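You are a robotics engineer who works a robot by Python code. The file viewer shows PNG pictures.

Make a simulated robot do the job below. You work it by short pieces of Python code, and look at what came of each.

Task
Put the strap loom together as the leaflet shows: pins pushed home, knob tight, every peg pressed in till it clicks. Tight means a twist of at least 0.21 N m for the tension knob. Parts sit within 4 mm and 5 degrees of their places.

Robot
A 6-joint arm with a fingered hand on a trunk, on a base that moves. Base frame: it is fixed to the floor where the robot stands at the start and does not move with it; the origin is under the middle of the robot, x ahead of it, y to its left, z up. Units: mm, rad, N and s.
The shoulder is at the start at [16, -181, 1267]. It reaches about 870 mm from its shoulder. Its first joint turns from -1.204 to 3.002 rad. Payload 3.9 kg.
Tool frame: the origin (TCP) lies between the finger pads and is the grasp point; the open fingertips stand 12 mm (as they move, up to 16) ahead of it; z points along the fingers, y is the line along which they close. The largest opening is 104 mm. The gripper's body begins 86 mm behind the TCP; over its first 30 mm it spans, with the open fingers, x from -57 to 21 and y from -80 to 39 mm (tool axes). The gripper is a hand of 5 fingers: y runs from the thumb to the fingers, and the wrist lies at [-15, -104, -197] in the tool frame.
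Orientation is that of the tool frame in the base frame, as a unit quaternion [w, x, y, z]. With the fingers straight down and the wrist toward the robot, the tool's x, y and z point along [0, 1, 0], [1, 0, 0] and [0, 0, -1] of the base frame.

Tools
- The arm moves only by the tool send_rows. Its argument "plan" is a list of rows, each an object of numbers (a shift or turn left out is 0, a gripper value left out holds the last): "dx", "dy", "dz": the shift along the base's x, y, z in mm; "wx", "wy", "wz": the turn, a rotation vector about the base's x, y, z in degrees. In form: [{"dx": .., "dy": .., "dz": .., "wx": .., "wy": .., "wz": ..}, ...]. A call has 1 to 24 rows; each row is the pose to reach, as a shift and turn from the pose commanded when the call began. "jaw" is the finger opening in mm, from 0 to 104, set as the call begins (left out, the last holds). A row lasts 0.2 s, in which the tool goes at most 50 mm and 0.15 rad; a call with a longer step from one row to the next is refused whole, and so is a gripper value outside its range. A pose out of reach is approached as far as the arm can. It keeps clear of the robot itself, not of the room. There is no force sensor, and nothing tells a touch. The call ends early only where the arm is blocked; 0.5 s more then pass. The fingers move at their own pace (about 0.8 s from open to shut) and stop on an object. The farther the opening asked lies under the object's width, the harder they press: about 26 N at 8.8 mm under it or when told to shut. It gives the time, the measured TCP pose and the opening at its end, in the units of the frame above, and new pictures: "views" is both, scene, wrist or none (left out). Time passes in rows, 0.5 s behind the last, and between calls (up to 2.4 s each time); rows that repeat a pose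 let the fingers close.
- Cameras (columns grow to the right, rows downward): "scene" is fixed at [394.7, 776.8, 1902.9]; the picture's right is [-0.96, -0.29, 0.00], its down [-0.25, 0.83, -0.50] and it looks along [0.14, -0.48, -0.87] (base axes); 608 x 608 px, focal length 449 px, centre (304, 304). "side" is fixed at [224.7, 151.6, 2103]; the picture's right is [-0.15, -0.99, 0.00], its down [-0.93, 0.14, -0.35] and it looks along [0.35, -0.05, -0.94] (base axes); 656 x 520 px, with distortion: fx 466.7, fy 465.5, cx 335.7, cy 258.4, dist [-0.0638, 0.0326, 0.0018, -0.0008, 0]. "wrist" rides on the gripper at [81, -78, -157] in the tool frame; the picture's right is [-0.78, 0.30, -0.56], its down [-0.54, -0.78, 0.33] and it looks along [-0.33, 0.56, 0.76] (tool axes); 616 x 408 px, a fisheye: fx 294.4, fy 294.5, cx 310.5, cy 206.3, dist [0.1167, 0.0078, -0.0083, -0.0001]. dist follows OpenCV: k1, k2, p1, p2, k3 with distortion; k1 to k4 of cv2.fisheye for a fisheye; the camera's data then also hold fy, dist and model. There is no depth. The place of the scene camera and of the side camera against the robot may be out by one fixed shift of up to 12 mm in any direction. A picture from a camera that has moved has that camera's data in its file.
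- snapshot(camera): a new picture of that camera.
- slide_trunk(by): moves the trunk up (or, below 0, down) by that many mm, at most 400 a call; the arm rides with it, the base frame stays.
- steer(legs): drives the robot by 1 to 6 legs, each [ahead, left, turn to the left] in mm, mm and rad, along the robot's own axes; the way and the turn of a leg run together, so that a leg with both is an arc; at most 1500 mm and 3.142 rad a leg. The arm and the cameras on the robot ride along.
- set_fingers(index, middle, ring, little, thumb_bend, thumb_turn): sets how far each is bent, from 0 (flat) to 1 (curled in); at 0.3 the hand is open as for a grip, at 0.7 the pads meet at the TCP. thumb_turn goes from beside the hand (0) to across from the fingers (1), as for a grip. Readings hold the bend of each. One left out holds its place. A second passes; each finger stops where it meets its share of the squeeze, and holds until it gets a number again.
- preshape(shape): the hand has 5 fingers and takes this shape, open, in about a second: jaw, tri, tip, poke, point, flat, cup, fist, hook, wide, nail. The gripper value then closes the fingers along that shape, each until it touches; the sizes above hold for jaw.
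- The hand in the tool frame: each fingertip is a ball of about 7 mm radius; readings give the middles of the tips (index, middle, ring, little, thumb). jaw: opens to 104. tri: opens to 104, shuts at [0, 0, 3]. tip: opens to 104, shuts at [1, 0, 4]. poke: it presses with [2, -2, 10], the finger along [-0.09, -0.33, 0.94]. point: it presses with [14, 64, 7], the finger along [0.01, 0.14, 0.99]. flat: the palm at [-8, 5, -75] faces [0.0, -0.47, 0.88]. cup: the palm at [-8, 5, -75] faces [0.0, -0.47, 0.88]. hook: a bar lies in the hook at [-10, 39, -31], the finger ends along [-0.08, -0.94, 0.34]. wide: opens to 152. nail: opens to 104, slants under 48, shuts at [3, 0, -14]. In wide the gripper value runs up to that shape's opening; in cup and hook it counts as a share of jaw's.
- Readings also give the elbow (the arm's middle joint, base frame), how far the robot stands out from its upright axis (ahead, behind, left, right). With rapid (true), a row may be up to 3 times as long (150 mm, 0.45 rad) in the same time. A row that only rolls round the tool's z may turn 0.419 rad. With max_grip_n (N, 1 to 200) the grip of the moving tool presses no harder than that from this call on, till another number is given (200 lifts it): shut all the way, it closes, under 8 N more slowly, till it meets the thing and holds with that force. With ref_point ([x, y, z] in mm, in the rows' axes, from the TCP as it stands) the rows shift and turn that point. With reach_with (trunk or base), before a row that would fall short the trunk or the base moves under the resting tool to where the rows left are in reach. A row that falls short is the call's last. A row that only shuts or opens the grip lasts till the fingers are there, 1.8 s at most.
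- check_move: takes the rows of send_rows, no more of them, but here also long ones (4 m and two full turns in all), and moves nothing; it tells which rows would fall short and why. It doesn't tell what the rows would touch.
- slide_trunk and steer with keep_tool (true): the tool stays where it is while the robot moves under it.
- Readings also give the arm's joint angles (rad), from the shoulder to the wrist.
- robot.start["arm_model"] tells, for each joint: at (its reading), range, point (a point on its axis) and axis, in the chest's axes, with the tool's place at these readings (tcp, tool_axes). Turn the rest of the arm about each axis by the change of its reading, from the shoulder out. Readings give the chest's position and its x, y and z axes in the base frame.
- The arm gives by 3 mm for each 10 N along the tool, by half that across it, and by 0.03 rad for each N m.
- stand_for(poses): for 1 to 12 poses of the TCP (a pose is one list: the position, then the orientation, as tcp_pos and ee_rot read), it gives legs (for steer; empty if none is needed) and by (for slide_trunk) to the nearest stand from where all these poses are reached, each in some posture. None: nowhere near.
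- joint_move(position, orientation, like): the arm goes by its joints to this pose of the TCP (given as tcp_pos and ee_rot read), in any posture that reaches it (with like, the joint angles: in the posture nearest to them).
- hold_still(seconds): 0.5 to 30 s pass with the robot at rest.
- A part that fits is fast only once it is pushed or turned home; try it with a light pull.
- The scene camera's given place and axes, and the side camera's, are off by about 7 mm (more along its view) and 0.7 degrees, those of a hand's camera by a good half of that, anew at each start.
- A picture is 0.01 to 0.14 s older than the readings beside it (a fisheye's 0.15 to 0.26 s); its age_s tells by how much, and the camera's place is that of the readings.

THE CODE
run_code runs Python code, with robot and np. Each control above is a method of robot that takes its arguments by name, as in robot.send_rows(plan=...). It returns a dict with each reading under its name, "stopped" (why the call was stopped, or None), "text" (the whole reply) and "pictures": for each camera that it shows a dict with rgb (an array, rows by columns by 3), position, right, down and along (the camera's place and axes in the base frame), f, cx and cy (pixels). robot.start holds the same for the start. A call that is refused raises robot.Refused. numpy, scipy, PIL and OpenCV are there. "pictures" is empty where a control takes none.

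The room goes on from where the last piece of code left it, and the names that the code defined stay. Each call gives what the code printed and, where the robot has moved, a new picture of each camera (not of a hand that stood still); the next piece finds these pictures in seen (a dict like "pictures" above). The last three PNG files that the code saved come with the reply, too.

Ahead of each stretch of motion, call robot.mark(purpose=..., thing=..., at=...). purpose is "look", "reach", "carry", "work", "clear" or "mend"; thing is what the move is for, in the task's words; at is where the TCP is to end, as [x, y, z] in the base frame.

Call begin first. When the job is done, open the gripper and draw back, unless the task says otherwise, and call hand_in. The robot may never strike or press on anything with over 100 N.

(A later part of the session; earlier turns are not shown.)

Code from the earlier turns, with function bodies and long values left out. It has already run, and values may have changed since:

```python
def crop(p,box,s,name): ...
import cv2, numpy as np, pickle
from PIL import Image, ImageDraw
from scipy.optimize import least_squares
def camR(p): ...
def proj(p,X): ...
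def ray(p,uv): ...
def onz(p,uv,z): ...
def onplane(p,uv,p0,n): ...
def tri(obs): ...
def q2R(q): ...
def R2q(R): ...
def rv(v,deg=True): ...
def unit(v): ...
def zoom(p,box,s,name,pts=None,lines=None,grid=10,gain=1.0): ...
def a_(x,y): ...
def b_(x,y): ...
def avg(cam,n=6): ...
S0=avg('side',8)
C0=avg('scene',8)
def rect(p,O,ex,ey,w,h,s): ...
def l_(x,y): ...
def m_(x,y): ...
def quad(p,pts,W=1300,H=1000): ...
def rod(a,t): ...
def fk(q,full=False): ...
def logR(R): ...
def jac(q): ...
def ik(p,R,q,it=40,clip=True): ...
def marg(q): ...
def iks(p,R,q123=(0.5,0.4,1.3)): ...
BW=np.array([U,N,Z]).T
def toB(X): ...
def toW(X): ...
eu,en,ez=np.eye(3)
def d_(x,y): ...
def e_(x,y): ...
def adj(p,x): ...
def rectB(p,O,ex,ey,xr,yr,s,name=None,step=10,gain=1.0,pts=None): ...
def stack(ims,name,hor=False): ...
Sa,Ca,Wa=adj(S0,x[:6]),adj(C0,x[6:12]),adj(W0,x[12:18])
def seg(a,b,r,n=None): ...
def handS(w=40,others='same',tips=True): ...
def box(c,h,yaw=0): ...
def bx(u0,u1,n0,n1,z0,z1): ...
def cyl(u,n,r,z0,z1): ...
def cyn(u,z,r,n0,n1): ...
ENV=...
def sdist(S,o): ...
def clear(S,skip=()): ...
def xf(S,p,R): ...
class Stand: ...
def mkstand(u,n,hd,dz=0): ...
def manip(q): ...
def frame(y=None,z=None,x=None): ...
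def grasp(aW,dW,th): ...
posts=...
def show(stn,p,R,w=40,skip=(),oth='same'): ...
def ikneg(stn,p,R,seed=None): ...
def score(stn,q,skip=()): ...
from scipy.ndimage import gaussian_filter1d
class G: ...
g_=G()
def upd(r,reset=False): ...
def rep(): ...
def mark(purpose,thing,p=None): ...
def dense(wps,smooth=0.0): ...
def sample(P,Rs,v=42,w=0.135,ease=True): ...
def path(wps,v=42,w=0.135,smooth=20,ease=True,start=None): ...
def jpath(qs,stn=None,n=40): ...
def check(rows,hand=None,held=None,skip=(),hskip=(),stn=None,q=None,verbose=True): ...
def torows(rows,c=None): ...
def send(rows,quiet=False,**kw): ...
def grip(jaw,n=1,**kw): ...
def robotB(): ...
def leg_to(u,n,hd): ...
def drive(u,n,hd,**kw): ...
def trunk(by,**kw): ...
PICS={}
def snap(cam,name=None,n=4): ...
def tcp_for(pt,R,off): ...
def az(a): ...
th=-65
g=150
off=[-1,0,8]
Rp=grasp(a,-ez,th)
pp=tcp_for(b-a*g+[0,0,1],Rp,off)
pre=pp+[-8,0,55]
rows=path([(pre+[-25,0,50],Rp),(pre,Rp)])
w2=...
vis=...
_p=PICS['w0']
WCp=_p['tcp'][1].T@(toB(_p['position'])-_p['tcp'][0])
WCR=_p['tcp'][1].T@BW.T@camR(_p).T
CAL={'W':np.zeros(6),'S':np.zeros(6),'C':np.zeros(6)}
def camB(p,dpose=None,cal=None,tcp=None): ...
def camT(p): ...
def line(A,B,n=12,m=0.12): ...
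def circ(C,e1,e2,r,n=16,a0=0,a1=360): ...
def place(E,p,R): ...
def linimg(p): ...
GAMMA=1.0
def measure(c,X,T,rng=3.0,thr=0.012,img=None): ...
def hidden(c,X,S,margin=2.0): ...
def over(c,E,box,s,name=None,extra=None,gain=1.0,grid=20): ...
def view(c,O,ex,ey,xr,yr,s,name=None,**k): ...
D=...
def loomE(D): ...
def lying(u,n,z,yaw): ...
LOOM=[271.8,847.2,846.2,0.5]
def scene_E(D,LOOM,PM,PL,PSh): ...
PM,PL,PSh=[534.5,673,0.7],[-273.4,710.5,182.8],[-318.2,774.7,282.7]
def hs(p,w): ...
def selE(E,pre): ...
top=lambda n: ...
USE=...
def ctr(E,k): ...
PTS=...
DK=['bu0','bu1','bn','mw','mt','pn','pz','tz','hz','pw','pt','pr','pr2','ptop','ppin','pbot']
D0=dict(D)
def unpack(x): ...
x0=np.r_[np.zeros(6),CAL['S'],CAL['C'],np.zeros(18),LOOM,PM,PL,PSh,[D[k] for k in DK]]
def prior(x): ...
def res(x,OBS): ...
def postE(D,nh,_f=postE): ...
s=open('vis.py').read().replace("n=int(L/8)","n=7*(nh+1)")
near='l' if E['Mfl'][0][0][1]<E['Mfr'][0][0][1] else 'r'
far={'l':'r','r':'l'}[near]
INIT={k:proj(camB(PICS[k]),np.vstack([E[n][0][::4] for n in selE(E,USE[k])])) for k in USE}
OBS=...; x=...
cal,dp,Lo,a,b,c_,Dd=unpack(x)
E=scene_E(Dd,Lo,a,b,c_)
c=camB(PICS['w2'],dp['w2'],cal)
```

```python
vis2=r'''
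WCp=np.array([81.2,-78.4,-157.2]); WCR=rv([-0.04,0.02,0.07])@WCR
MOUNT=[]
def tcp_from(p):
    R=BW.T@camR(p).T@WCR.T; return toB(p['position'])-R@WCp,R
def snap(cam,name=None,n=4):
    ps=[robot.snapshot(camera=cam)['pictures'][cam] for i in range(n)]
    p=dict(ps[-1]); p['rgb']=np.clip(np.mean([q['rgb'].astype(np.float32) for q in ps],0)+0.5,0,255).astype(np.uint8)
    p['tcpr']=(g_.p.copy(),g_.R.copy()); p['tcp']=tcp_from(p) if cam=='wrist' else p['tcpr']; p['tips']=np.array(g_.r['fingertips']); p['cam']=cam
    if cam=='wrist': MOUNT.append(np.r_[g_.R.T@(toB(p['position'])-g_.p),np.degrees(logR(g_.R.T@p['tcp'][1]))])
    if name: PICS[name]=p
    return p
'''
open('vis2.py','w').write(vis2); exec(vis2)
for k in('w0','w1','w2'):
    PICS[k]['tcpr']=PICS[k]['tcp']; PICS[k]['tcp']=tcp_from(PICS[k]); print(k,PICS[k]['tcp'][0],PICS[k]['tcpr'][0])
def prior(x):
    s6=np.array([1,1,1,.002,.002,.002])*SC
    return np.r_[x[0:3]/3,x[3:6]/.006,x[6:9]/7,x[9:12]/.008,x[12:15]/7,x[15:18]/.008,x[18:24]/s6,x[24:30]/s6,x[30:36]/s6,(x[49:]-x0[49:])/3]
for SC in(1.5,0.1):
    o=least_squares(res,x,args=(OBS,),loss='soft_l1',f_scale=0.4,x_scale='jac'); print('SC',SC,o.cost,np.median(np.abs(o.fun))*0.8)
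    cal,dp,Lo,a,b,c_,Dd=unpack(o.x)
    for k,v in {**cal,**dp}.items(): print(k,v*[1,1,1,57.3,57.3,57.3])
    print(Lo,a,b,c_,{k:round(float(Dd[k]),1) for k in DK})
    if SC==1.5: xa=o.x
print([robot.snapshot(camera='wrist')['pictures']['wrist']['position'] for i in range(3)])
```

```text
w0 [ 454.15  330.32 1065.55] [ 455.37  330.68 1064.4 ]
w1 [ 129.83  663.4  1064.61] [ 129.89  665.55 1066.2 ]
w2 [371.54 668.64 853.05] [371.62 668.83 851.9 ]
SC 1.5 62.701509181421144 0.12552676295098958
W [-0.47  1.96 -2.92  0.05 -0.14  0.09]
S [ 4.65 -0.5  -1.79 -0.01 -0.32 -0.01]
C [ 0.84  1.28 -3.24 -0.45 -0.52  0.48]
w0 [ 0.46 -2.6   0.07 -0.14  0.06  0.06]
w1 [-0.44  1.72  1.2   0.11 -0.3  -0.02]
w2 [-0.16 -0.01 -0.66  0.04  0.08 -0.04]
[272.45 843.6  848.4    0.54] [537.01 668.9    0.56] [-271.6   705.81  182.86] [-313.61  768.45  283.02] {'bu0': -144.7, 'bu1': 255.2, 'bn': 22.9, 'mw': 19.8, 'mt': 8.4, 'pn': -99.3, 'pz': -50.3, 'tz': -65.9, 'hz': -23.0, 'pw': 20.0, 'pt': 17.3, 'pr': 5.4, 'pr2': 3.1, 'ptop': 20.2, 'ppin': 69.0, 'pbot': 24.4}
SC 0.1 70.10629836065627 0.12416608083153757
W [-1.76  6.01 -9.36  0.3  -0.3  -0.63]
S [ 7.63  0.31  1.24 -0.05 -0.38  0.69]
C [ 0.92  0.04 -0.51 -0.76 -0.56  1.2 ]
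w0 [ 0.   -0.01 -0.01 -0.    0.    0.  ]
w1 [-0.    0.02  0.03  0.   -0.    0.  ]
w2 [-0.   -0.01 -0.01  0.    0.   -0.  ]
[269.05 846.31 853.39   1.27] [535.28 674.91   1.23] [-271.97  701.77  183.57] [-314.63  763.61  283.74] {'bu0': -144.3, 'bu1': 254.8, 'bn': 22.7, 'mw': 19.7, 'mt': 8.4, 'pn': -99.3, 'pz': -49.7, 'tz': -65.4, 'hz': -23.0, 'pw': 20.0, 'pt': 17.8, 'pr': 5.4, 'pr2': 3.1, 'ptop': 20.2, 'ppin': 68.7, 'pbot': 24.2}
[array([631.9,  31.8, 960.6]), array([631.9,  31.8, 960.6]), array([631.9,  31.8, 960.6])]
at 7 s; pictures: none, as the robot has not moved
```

```python
vis2=vis2.replace("p['tcp']=tcp_from(p) if cam=='wrist' else p['tcpr']","p['tcp']=meanpose(tcp_from(p),p['tcpr']) if cam=='wrist' else p['tcpr']").replace("WCR=rv([-0.04,0.02,0.07])@WCR","WCR=np.array(%r)"%WCR.tolist())+r'''
def meanpose(a,b,t=0.5): return a[0]+(b[0]-a[0])*t, rv(logR(b[1]@a[1].T)*t,False)@a[1]
'''
open('vis2.py','w').write(vis2); exec(vis2)
for k in('w0','w1','w2'): PICS[k]['tcp']=meanpose(tcp_from(PICS[k]),PICS[k]['tcpr'])
SC=0.9
o=least_squares(res,x,args=(OBS,),loss='soft_l1',f_scale=0.4,x_scale='jac'); x=o.x
cal,dp,Lo,PM,PL,PSh,Dd=unpack(x)
for k,v in {**cal,**dp}.items(): print(k,v*[1,1,1,57.3,57.3,57.3])
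CAL.update({k:v.copy() for k,v in cal.items()}); D.update(Dd); LOOM=Lo.copy()
for k in dp: PICS[k]['dpose']=dp[k].copy()
ZT=LOOM[2]+D['tz']; print(LOOM,PM,PL,PSh,ZT)
tp,tR=camB(PICS['w2'])['tcpc']; print('true tcp',tp,'cmd',g_.cmd[0], np.degrees(logR(tR@g_.cmd[1].T)))
def setcmd(p,R): g_.cmd=(np.array(p,float),R.copy())
setcmd(tp,tR)
a=az(PM[2]); Rp=grasp(a,-ez,-65)
pp=np.r_[PM[:2],0]-a*150+[0,0,ZT+15.0]; print(pp)
rows=path([(pp+[0,0,20],Rp),(pp,Rp)],v=25,smooth=6)
check(rows,handS(55,['same','same','curl','curl'],False),skip=('postM',))
send(rows)
w3=snap('wrist','w3'); 
zoom(w3,(170,130,440,400),4,'a.png',pts=proj(camT(w3),w3['tips']),grid=20);
```

```text
W [-1.45  1.37 -2.73  0.1  -0.18  0.06]
S [ 6.81 -0.56 -1.88 -0.04 -0.3   0.04]
C [ 2.49  1.26 -3.46 -0.52 -0.51  0.53]
w0 [ 0.09 -1.91 -0.   -0.07  0.03  0.06]
w1 [-0.13  0.5   0.47  0.05 -0.22 -0.  ]
w2 [-0.04  0.05 -0.28  0.04  0.09 -0.03]
[273.65 842.96 848.11   0.58] [538.27 668.42   0.6 ] [-270.14  704.67  182.91] [-312.22  767.23  283.07] 782.3724698081147
true tcp [371.54 668.79 852.19] cmd [372.72 671.12 851.83] [ 0.13 -0.08 -0.19]
[388.28 666.85 797.37]
rows=4 ikerr=0.0 marg=0.78 sv=-94..-83 dq=0.06 arm=(48.9, 'pgh00', 3) hand=(7.6, 'pgh10', 3, 3) held=(1000000000.0,) qend=[-0.06  0.56  1.6  -0.08 -1.07  0.4 ]
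t=8.1 tcp=[388.8 667.9 798.1] err=[0.5 1.  0.7] [ 0.13 -0.12 -0.03]deg open=54.5 q=[-0.06  0.57  1.62 -0.09 -1.08  0.41] stop=None
at 8 s; pictures: scene, wrist, side, a.png
```

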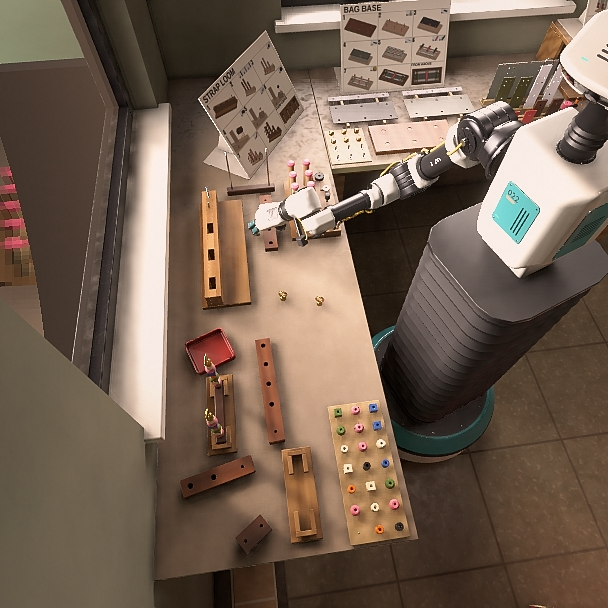

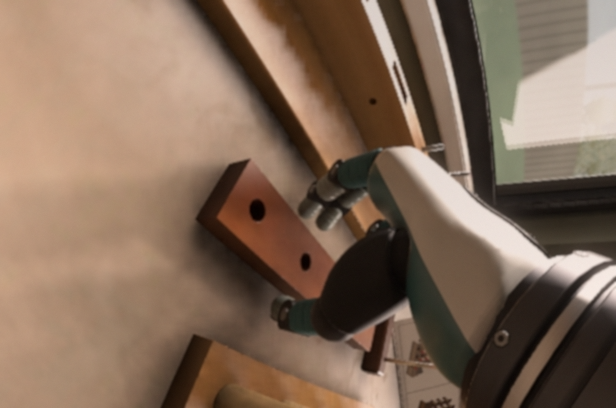

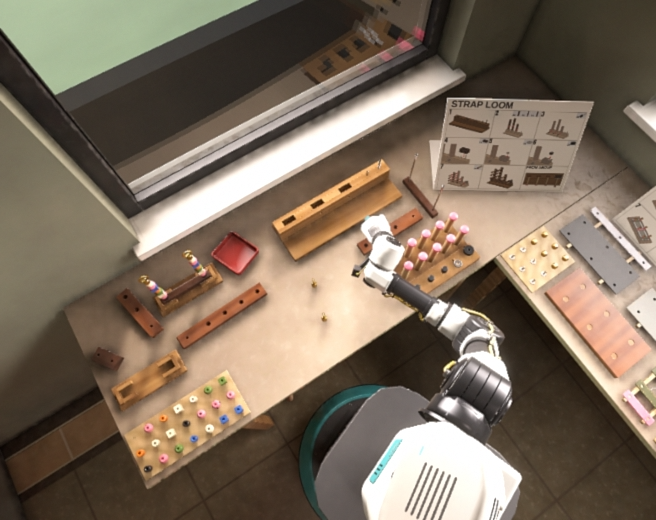

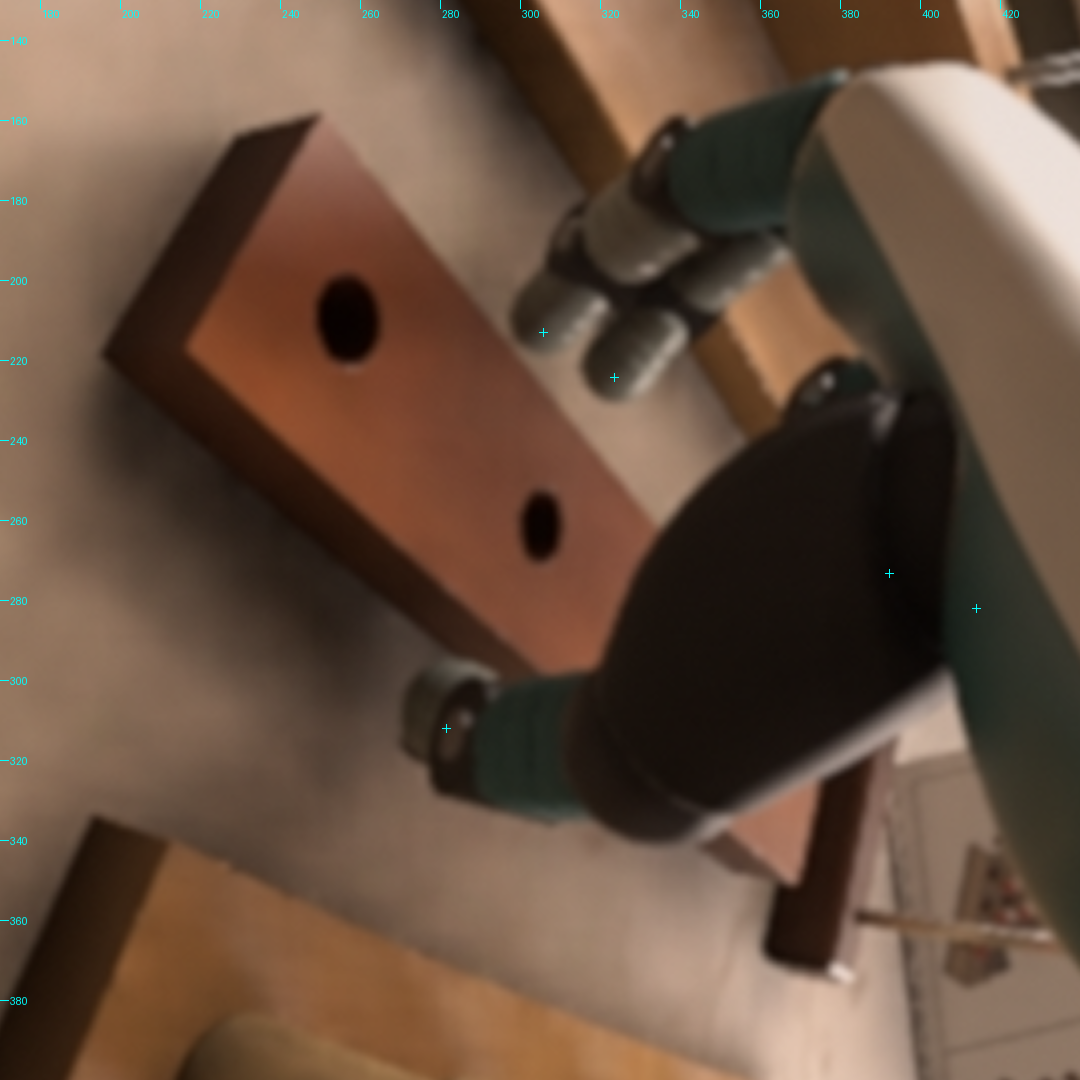

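```python
vis3=r'''
def fitpose(c,E,names,p,R,mask=None,rngs=(4,2.5,1.5,1.5),pts=None,sig=(5,5,5,.05,.05,.05),piv=None,verbose=True,thr=0.012):
    """fit the pose (p,R) of edge model E in camera c (same frame as c's pose)"""
    names=selE(E,names); X0=np.vstack([E[n][0] for n in names]); T0=np.vstack([E[n][1] for n in names]); p=np.array(p,float)
    piv=X0.mean(0) if piv is None else np.array(piv,float); c0=p+R@piv; sig=np.array(sig,float)
    def pose(x):
        R1=rv(x[3:],False)@R; return c0+x[:3]-R1@piv,R1
    x=np.zeros(6)
    if pts:
        A=np.array([a for a,b in pts],float); B=np.array([b for a,b in pts],float)
        x=least_squares(lambda x:np.r_[((proj(c,A@pose(x)[1].T+pose(x)[0])-B)/0.7).ravel(),x/sig],x).x
    for rng in rngs:
        p1,R1=pose(x); X=X0@R1.T+p1; uv,nr,ok=measure(c,X,T0@R1.T,rng,thr)
        if mask is not None: ok&=~(mask(c,X) if callable(mask) else hidden(c,X,mask,2))
        def f(x):
            p1,R1=pose(x); return np.r_[((proj(c,X0[ok]@R1.T+p1)-uv[ok])*nr[ok]).sum(1)/0.6,x/sig]
        o=least_squares(f,x,loss='soft_l1',f_scale=0.5,x_scale=sig); x=o.x
    if verbose:
        J=o.jac; sd=np.sqrt(np.diag(np.linalg.inv(J.T@J)))
        print('fit n=%d/%d med=%.2fpx d=%s %s sd=%s %s'%(ok.sum(),len(ok),np.median(np.abs(o.fun[:-6]))*0.6,x[:3].round(1),np.degrees(x[3:]).round(2),sd[:3].round(2),np.degrees(sd[3:]).round(2)))
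    return pose(x)
def selE(E,pre): return [k for k in E if any(k==q or (q.endswith('*') and k.startswith(q[:-1])) for q in pre)]
def inv(A): return -A[1].T@A[0],A[1].T
def mul(A,B): return A[0]+A[1]@B[0],A[1]@B[1]
def loompose(): return np.array(LOOM[:3]),rod(ez,np.radians(LOOM[3]))
def handmask(w,others=('same','same','curl','curl')):
    return handS(w,list(others))
'''
open('vis3.py','w').write(vis3); exec(vis3)
EM=postE(D,3); PMp=lying(PM[0],PM[1],ZT+D['pt']/2,PM[2])
inh=mul(inv(g_.cmd),PMp); cT=camT(w3)
inh=fitpose(cT,EM,['fl','fr','ft','bt','bl','h1','h2','elt','ert','fb'],*inh,mask=handmask(55))
tp=mul(PMp,inv(inh)); print(tp[0],np.degrees(logR(tp[1]@g_.cmd[1].T)))
print('tips in post frame (x across, y: -9 top face..9 table, z along)',(w3['tips']-inh[0])@inh[1])
over(cT,place(EM,*inh),(170,130,440,400),3.5,'a.png');
```

```text
fit n=101/148 med=0.18px d=[0.7 0.3 2.3] [-0.2   0.35  0.22] sd=[0.13 0.21 0.39] [0.33 0.15 0.2 ]
[387.91 666.5  799.64] [-0.27 -0.35  0.11]
tips in post frame (x across, y: -9 top face..9 table, z along) [[ 34.61  -1.33 156.72]
 [ 35.08  -8.49 142.07]
 [ -7.05 -70.05 151.91]
 [ -7.89 -80.21 143.78]
 [-36.15  -5.58 149.25]]
at 8 s; pictures: a.png
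```

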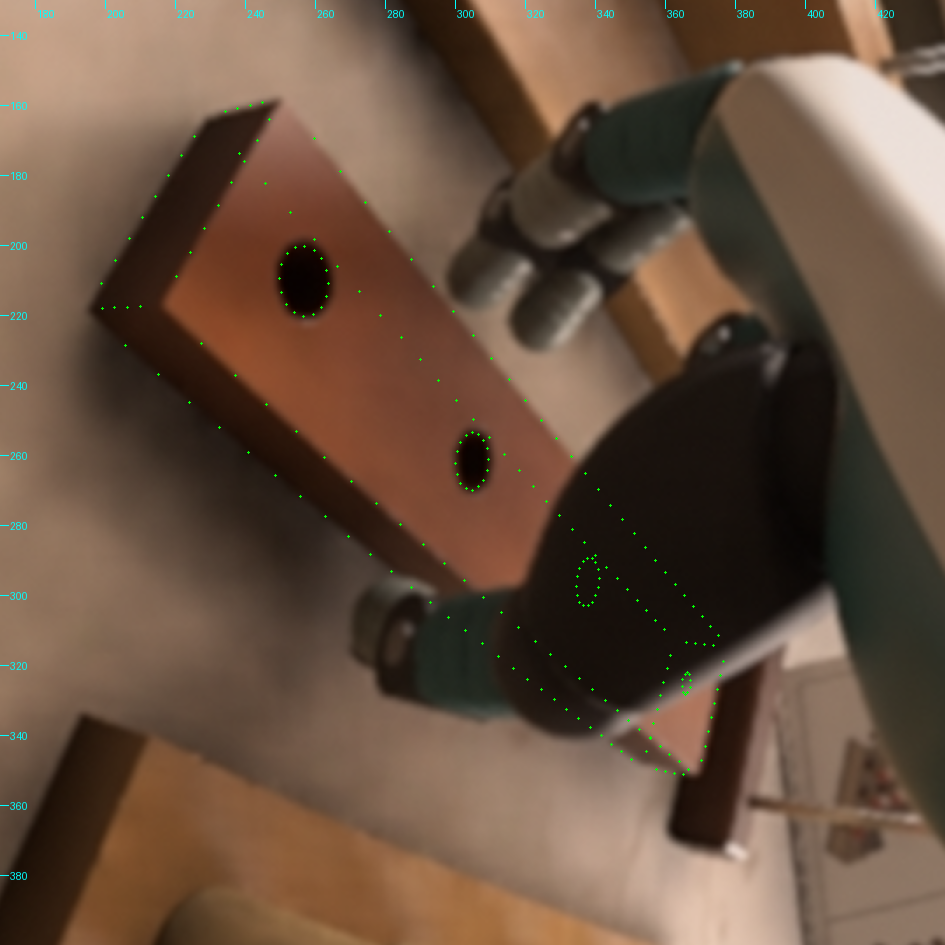

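```python
p0,R0=g_.cmd
send([(p0+[0,0,-3],R0)])
r=grip(0); print(r['fingertips'],r['bend'])
w4=snap('wrist','w4')
inh0=fitpose(camT(w4),EM,['fl','fr','ft','bt','bl','h1','h2','elt','ert','fb'],*inh,mask=handmask(40),rngs=(6,4,2.5,1.5))
print('tips in post frame',(w4['tips']-inh0[0])@inh0[1])
over(camT(w4),place(EM,*inh0),(170,130,440,400),3.5,'a.png');
```

```text
t=8.7 tcp=[388.6 667.4 795.3] err=[0.4 0.5 0.9] [ 0.29 -0.15  0.01]deg open=54.9 q=[-0.06  0.56  1.61 -0.09 -1.07  0.41] stop=None
t=10.2 tcp=[389.2 667.8 797. ] err=[0.9 1.  2.6] [ 0.22 -0.06 -0.  ]deg open=37.0 q=[-0.06  0.57  1.61 -0.09 -1.07  0.4 ] stop=None
[[9.8, 24.1, 3.4], [-7.9, 24.3, 4.2], [-24.9, -7.0, -56.2], [-36.6, -7.9, -61.9], [0.2, -28.6, 3.0]] [0.57, 0.56, 0.95, 0.96, 0.54, 1.0]
fit n=96/148 med=0.24px d=[-1.6 -0.3 -1.5] [ 0.22 -0.02 -0.05] sd=[0.14 0.22 0.4 ] [0.38 0.14 0.22]
tips in post frame [[ 23.96   0.76 158.62]
 [ 24.21  -6.09 142.28]
 [ -7.06 -67.98 152.67]
 [ -7.93 -78.14 144.53]
 [-28.71  -3.76 149.96]]
at 10 s; pictures: scene, wrist, side, a.png
```

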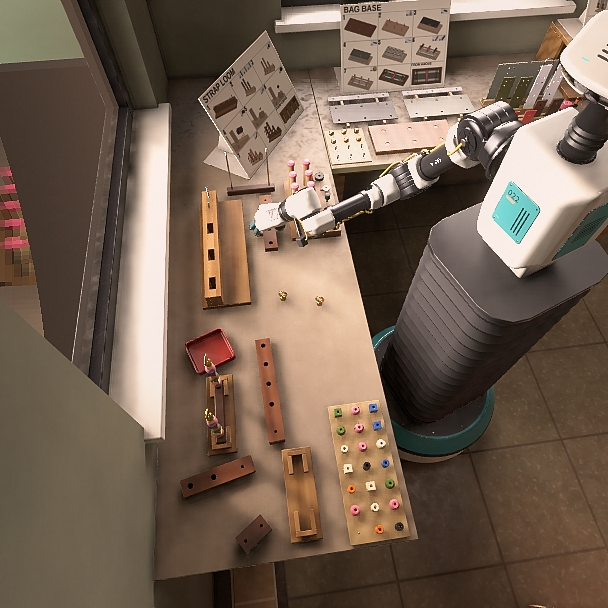

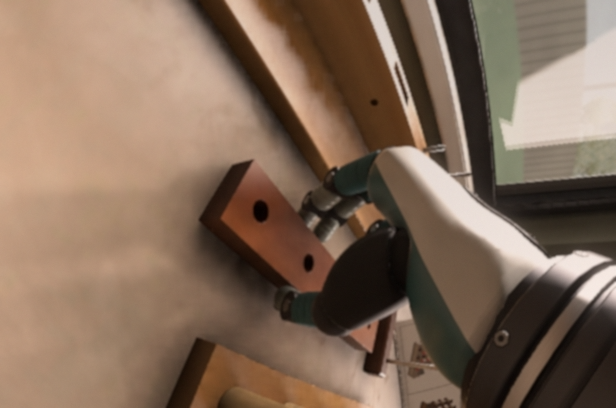

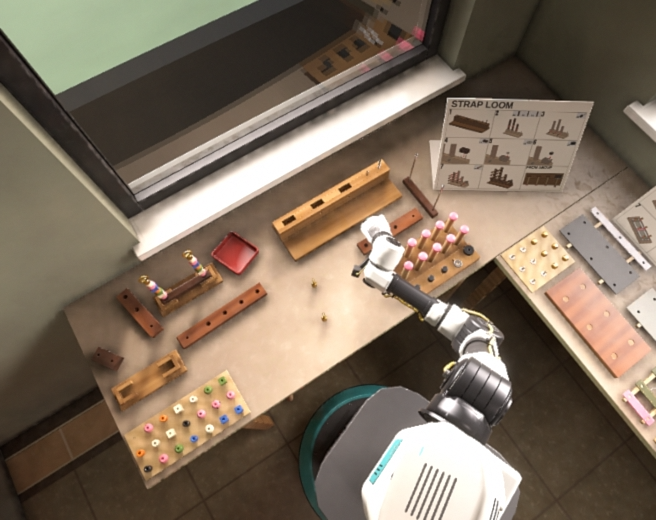

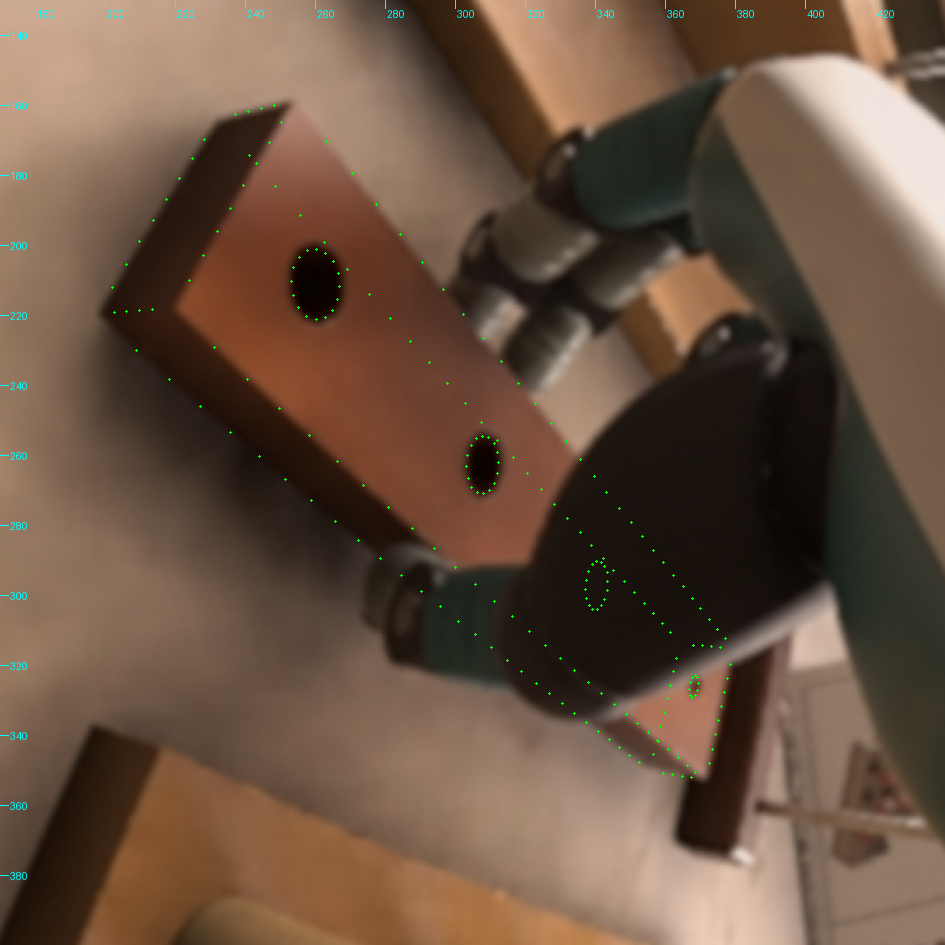

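```python
def postS(L):
    return np.array(seg([-11,0,9],[-11,0,L-9],11)+seg([11,0,9],[11,0,L-9],11))
def shiftenv(d):
    for k,o in list(ENV.items()):
        ENV[k]=(o[0],o[1]+d,o[2],o[3]) if isinstance(o[0],str) else (o[0]+d,o[1],o[2])
shiftenv(np.array([2,-4,2.]))
ENV.pop('postM')
def slot(i,h):
    """post pose with its foot h above mortise i's mouth"""
    return mul(loompose(),(np.array([(i-1)*100.,0,h]),np.eye(3)))
inh=inh0; held=xf(postS(223),*inh); hand=handmask(40)
hov=mul(slot(0,14),inv(inh)); hov2=mul(slot(0,45),inv(inh))
p0,R0=g_.cmd; up=(p0+[-5,3,60],R0)
qa=g_.stn.ik(*up,g_.q)[0]; qb=ikneg(g_.stn,*hov2); print(qa,qb)
mid=g_.stn.fk((qa+qb)/2); print(mid[0])
rows=path([up]+jpath([qa,qb])+[hov],v=36,w=0.125,smooth=14)
c=check(rows[2:],hand,held)
for i in range(0,len(rows),3): print(i,rows[i][0],mul(rows[i],inh)[0],clear(xf(held,*rows[i]))[:2])
```

```text
[-0.05  0.65  1.76  0.   -1.23  0.4 ] [ 0.57  0.01  1.32 -1.04 -1.21  2.36]
[300.77 765.11 909.08]
rows=18 ikerr=0.0 marg=0.41 sv=-96..-82 dq=0.16 arm=(84.3, 'pgh00', 0) hand=(47.5, 'pgh10', 25, 0) held=(10.1, 'beam', 14) qend=[ 0.54  0.01  1.26 -1.07 -1.16  2.45]
0 [386.51 667.91 815.63] [537.61 669.17 808.23] (16.3, 'table')
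3 [368.67 691.49 861.71] [515.34 665.04 835.71] (43.5, 'table')
6 [343.05 723.21 877.02] [471.92 668.91 819.29] (27.6, 'table')
9 [310.86 756.03 900.74] [411.56 690.49 808.81] (18.6, 'table')
12 [271.81 787.92 935.45] [338.59 730.1  812.63] (15.9, 'plate')
15 [225.73 815.74 983.27] [257.61 783.65 838.9 ] (20.4, 'beam')
18 [ 174.31  835.22 1031.03] [174.73 841.21 879.86] (29.8, 'beam')
at 10 s; pictures: none, as the robot has not moved
```

```python
def bump(wps,h,d=ez):
    n=len(wps); return [(p+np.array(d)*h*np.sin(np.pi*(i+1)/n),R) for i,(p,R) in enumerate(wps)]
mark('carry','middle-length post',hov[0])
send(path([up],v=25))
w5=snap('wrist','w5')
NM=['fl','fr','ft','bt','bl','h1','h2','elt','ert','fb','pin','elb']
inh1=fitpose(camT(w5),EM,NM,*inh,mask=handmask(36),rngs=(6,4,2.5,1.5))
d=np.linalg.norm(inh1[0]-inh[0]); print('foot moved',d,g_.r['opening'])
over(camT(w5),place(EM,*inh1),(170,130,440,400),3,'a.png')
if d<8:
    inh=inh1; held=xf(postS(223),*inh)
    hov=mul(slot(0,16),inv(inh)); hov2=mul(slot(0,45),inv(inh)); qb=ikneg(g_.stn,*hov2)
    rows=path(bump(jpath([g_.q,qb]),40)+[hov],v=36,w=0.125,smooth=14)
    c=check(rows,hand,held)
    if c['e']<1 and c['held'][0]>10:
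        send(rows); w6=snap('wrist','w6'); s6=snap('side','s6'); c6=snap('scene','c6')
```

```text
t=11.5 tcp=[382.8 671.4 855.9] err=[-0.5  1.5  1.5] [-0.03  0.07  0.1 ]deg open=31.3 q=[-0.05  0.66  1.78  0.01 -1.25  0.4 ] stop=None
fit n=98/162 med=0.30px d=[0.4 0.7 1. ] [-0.44  2.81 -0.09] sd=[0.17 0.23 0.41] [0.37 0.15 0.21]
foot moved 7.37277196723925 31.3
rows=19 ikerr=0.0 marg=0.41 sv=-98..-77 dq=0.16 arm=(89.0, 'pgh00', 0) hand=(41.6, 'pgh10', 25, 0) held=(14.1, 'beam', 18) qend=[ 0.56  0.01  1.28 -1.02 -1.2   2.37]
t=16.5 tcp=[ 173.9  836.8 1017.2] err=[0.9 1.2 1.7] [-0.18 -0.26  0.12]deg open=31.2 q=[ 0.56  0.01  1.3  -1.02 -1.21  2.35] stop=None
at 16 s; pictures: scene, wrist, side, a.png
```

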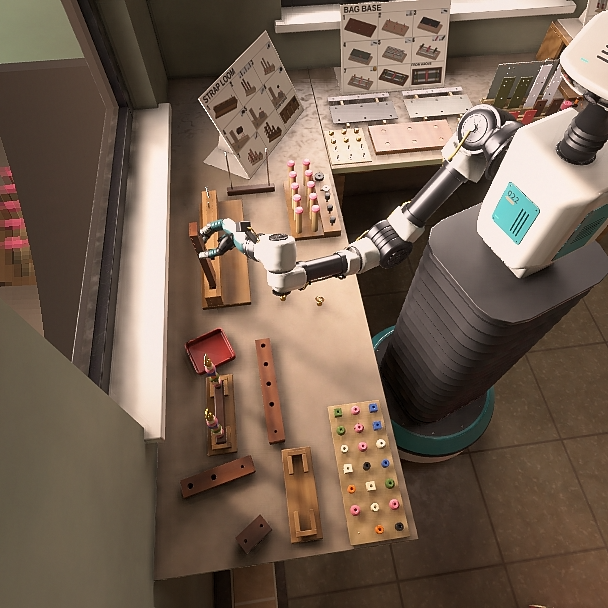

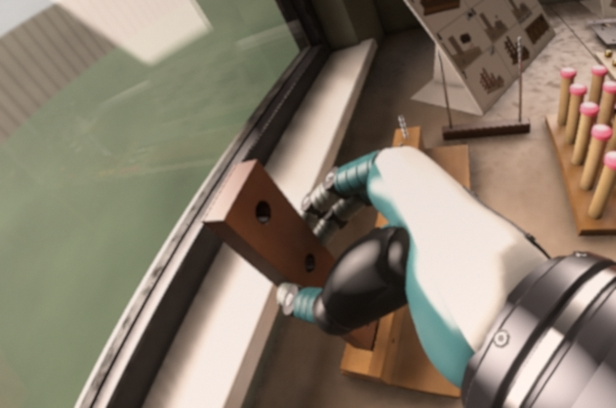

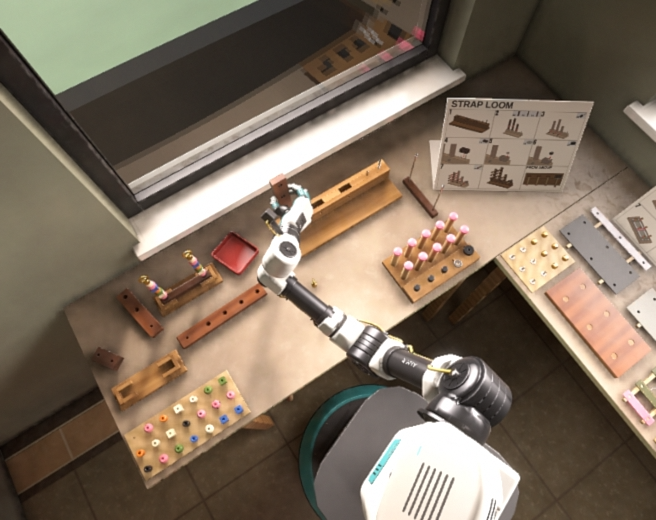

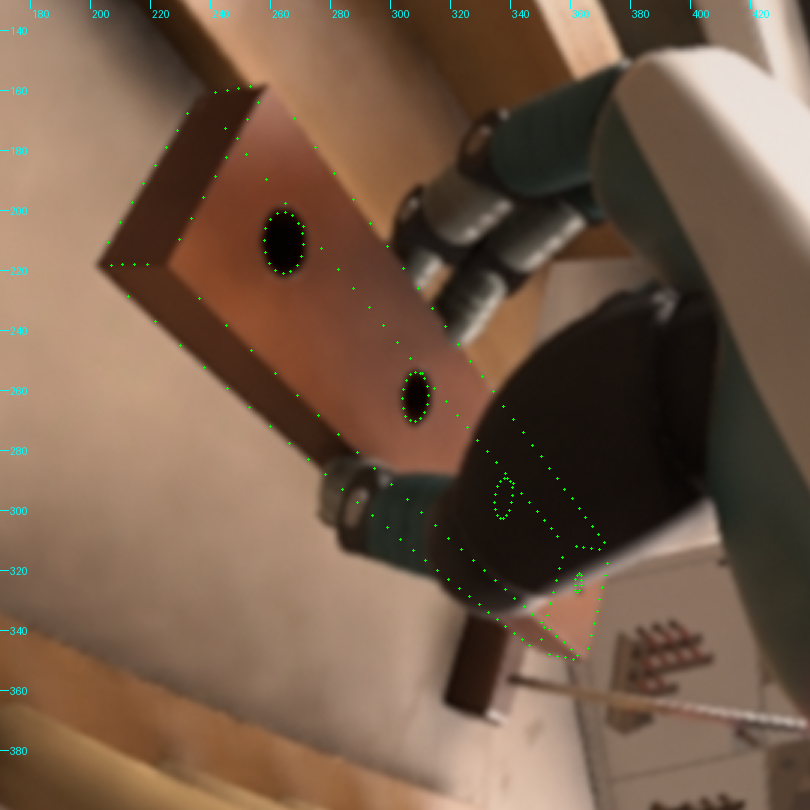

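```python
EL=loomE(D); cT=camT(w6)
inh=fitpose(cT,EM,NM,*inh,mask=handmask(32),rngs=(6,4,2.5,1.5))
print('tips in post frame',(w6['tips']-inh[0])@inh[1], g_.r['bend'])
lt=mul(inv(w6['tcp']),loompose())
def orbox(c,X,pose,lo,hi,m=1.5):
    """points hidden behind a box"""
    o=pose[1].T@(c['position']-pose[0]); d=(X-c['position'])@pose[1]; d=np.where(np.abs(d)<1e-9,1e-9,d)
    t0=(np.array(lo)-m-o)/d; t1=(np.array(hi)+m-o)/d
    tn=np.minimum(t0,t1).max(1); tf=np.maximum(t0,t1).min(1); return (tn<tf)&(tn<1)&(tf>0)
mk=lambda c,X: hidden(c,X,handmask(32),2)|orbox(c,X,inh,[-20,-9,0],[20,9,223])
lt=fitpose(cT,EL,['bf','bb','bl','br','m0*','pf','pl','pr'],*lt,mask=mk,sig=(2,2,2,.004,.004,.004),rngs=(3,2,1.5),piv=(-100,0,0))
rel=mul(inv(lt),inh); print('post in loom',rel[0],np.degrees(logR(rel[1])))
over(cT,{**{'P'+k:v for k,v in place(EM,*inh).items()},**place(EL,*lt)},(180,110,480,408),4,'a.png',gain=1.3);
zoom(w6,(320,300,420,400),9,'b.png',gain=1.5);
```

```text
fit n=99/162 med=0.56px d=[-1.  -0.2 -1.8] [ 0.97 -2.22 -0.81] sd=[0.22 0.33 0.64] [0.46 0.3  0.34]
tips in post frame [[ 22.24   0.89 156.76]
 [ 23.02  -5.96 140.17]
 [ -5.67 -75.65 157.43]
 [ -7.37 -84.92 148.39]
 [-26.47  -2.48 149.18]] [0.58, 0.58, 1.0, 1.0, 0.55, 1.0]
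fit n=64/210 med=0.29px d=[-1.6 -1.2 -1.1] [-0.77  0.11 -0.96] sd=[1.97 0.44 1.94] [0.31 0.3  0.29]
post in loom [-96.46  -5.34  17.8 ] [-2.55  0.65  1.64]
at 16 s; pictures: a.png, b.png
```

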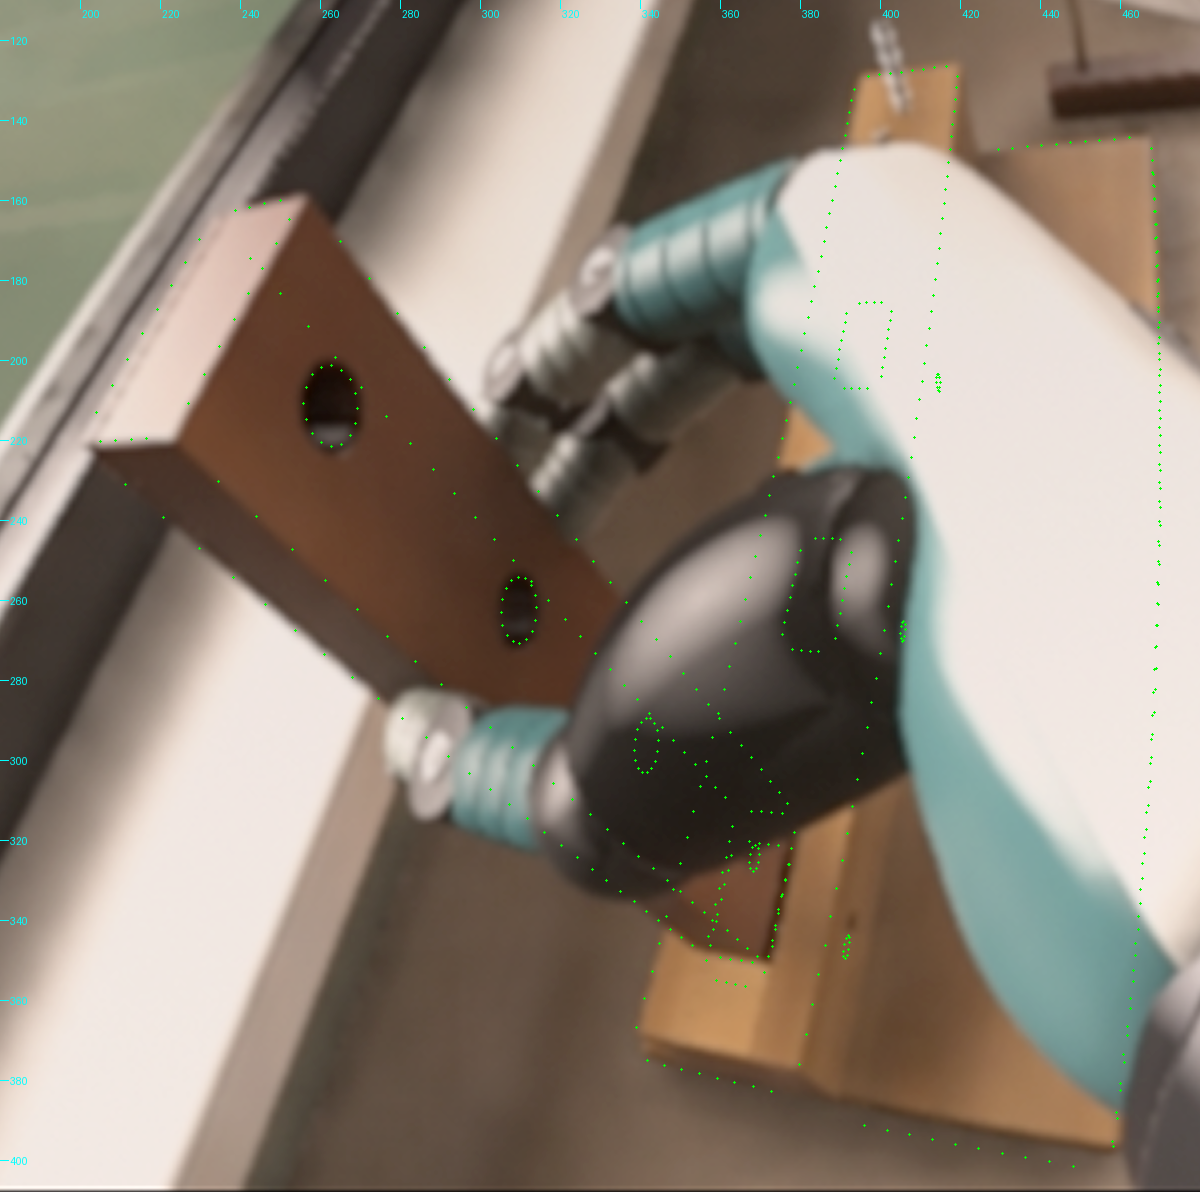

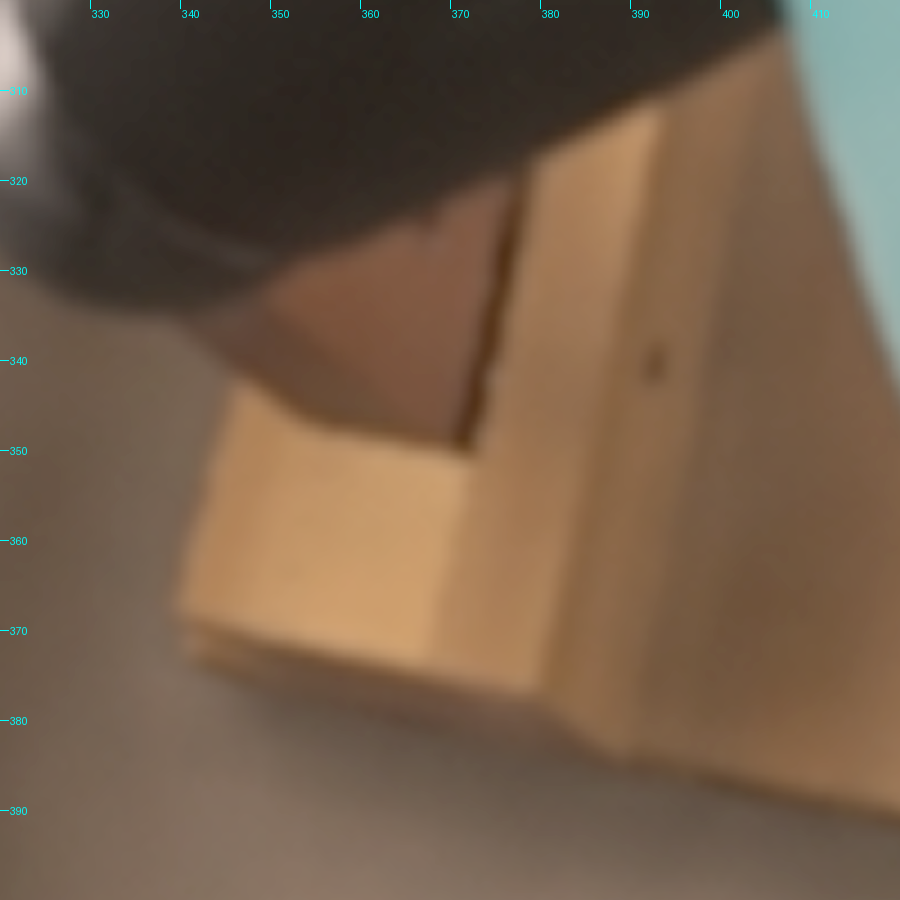

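```python
lt=mul(inv(w6['tcp']),loompose())
pts=[((D['bu0'],-D['bn'],0),(380,377)),((D['bu0'],D['bn'],0),(339.5,368)),((-100,-D['bn'],-23),(392.7,340.5)),((D['bu1'],D['pn'],D['pz']),(467.5,144)),((D['bu1'],-D['bn'],0),(419.5,126)),((D['bu1'],D['bn'],0),(394.5,129))]
lt=fitpose(cT,EL,['bf','bb','bl','br','m0f','pf','pl','pr'],*lt,mask=mk,sig=(8,8,8,.02,.02,.02),rngs=(2,1.5,1.5),piv=(-100,0,0),pts=pts,thr=0.006)
tp=mul(loompose(),inv(lt)); print('tcp by loom',tp[0],'reading',w6['tcp'][0],np.degrees(logR(tp[1]@w6['tcp'][1].T)))
inh=fitpose(cT,EM,['fl','fr','ft','bl','h1','h2','elt','ert','fb','elb'],*inh,mask=handmask(32),rngs=(3,2,1.5,1.5),thr=0.006)
rel=mul(inv(lt),inh); print('post in loom',rel[0],np.degrees(logR(rel[1])))
over(cT,{**{'P'+k:v for k,v in place(EM,*inh).items()},**place(EL,*lt)},(180,110,480,408),4,'a.png',gain=1.3);
pw=mul(loompose(),rel)
EE={**{'P'+k:v for k,v in place(EM,*pw).items() if k[0] in 'fbe'},**place(EL,*loompose())}
stack([over(camB(c6),EE,(175,210,255,315),8),over(camB(s6),EE,(255,165,335,270),8)],'b.png',True)
```

```text
fit n=68/194 med=0.20px d=[-3.7  5.9  0.8] [-0.58 -0.01 -0.62] sd=[1.97 0.38 1.98] [0.32 0.47 0.28]
tcp by loom [ 170.4   836.86 1020.11] reading [ 173.88  835.9  1016.48] [-0.01  0.82  0.22]
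fit n=91/144 med=0.42px d=[-0.3  0.1  0.2] [-0.09 -0.01  0.06] sd=[0.28 0.28 0.61] [0.43 0.24 0.27]
post in loom [-103.62   -6.15   20.2 ] [-2.44  0.27  1.52]
at 16 s; pictures: a.png, b.png
```

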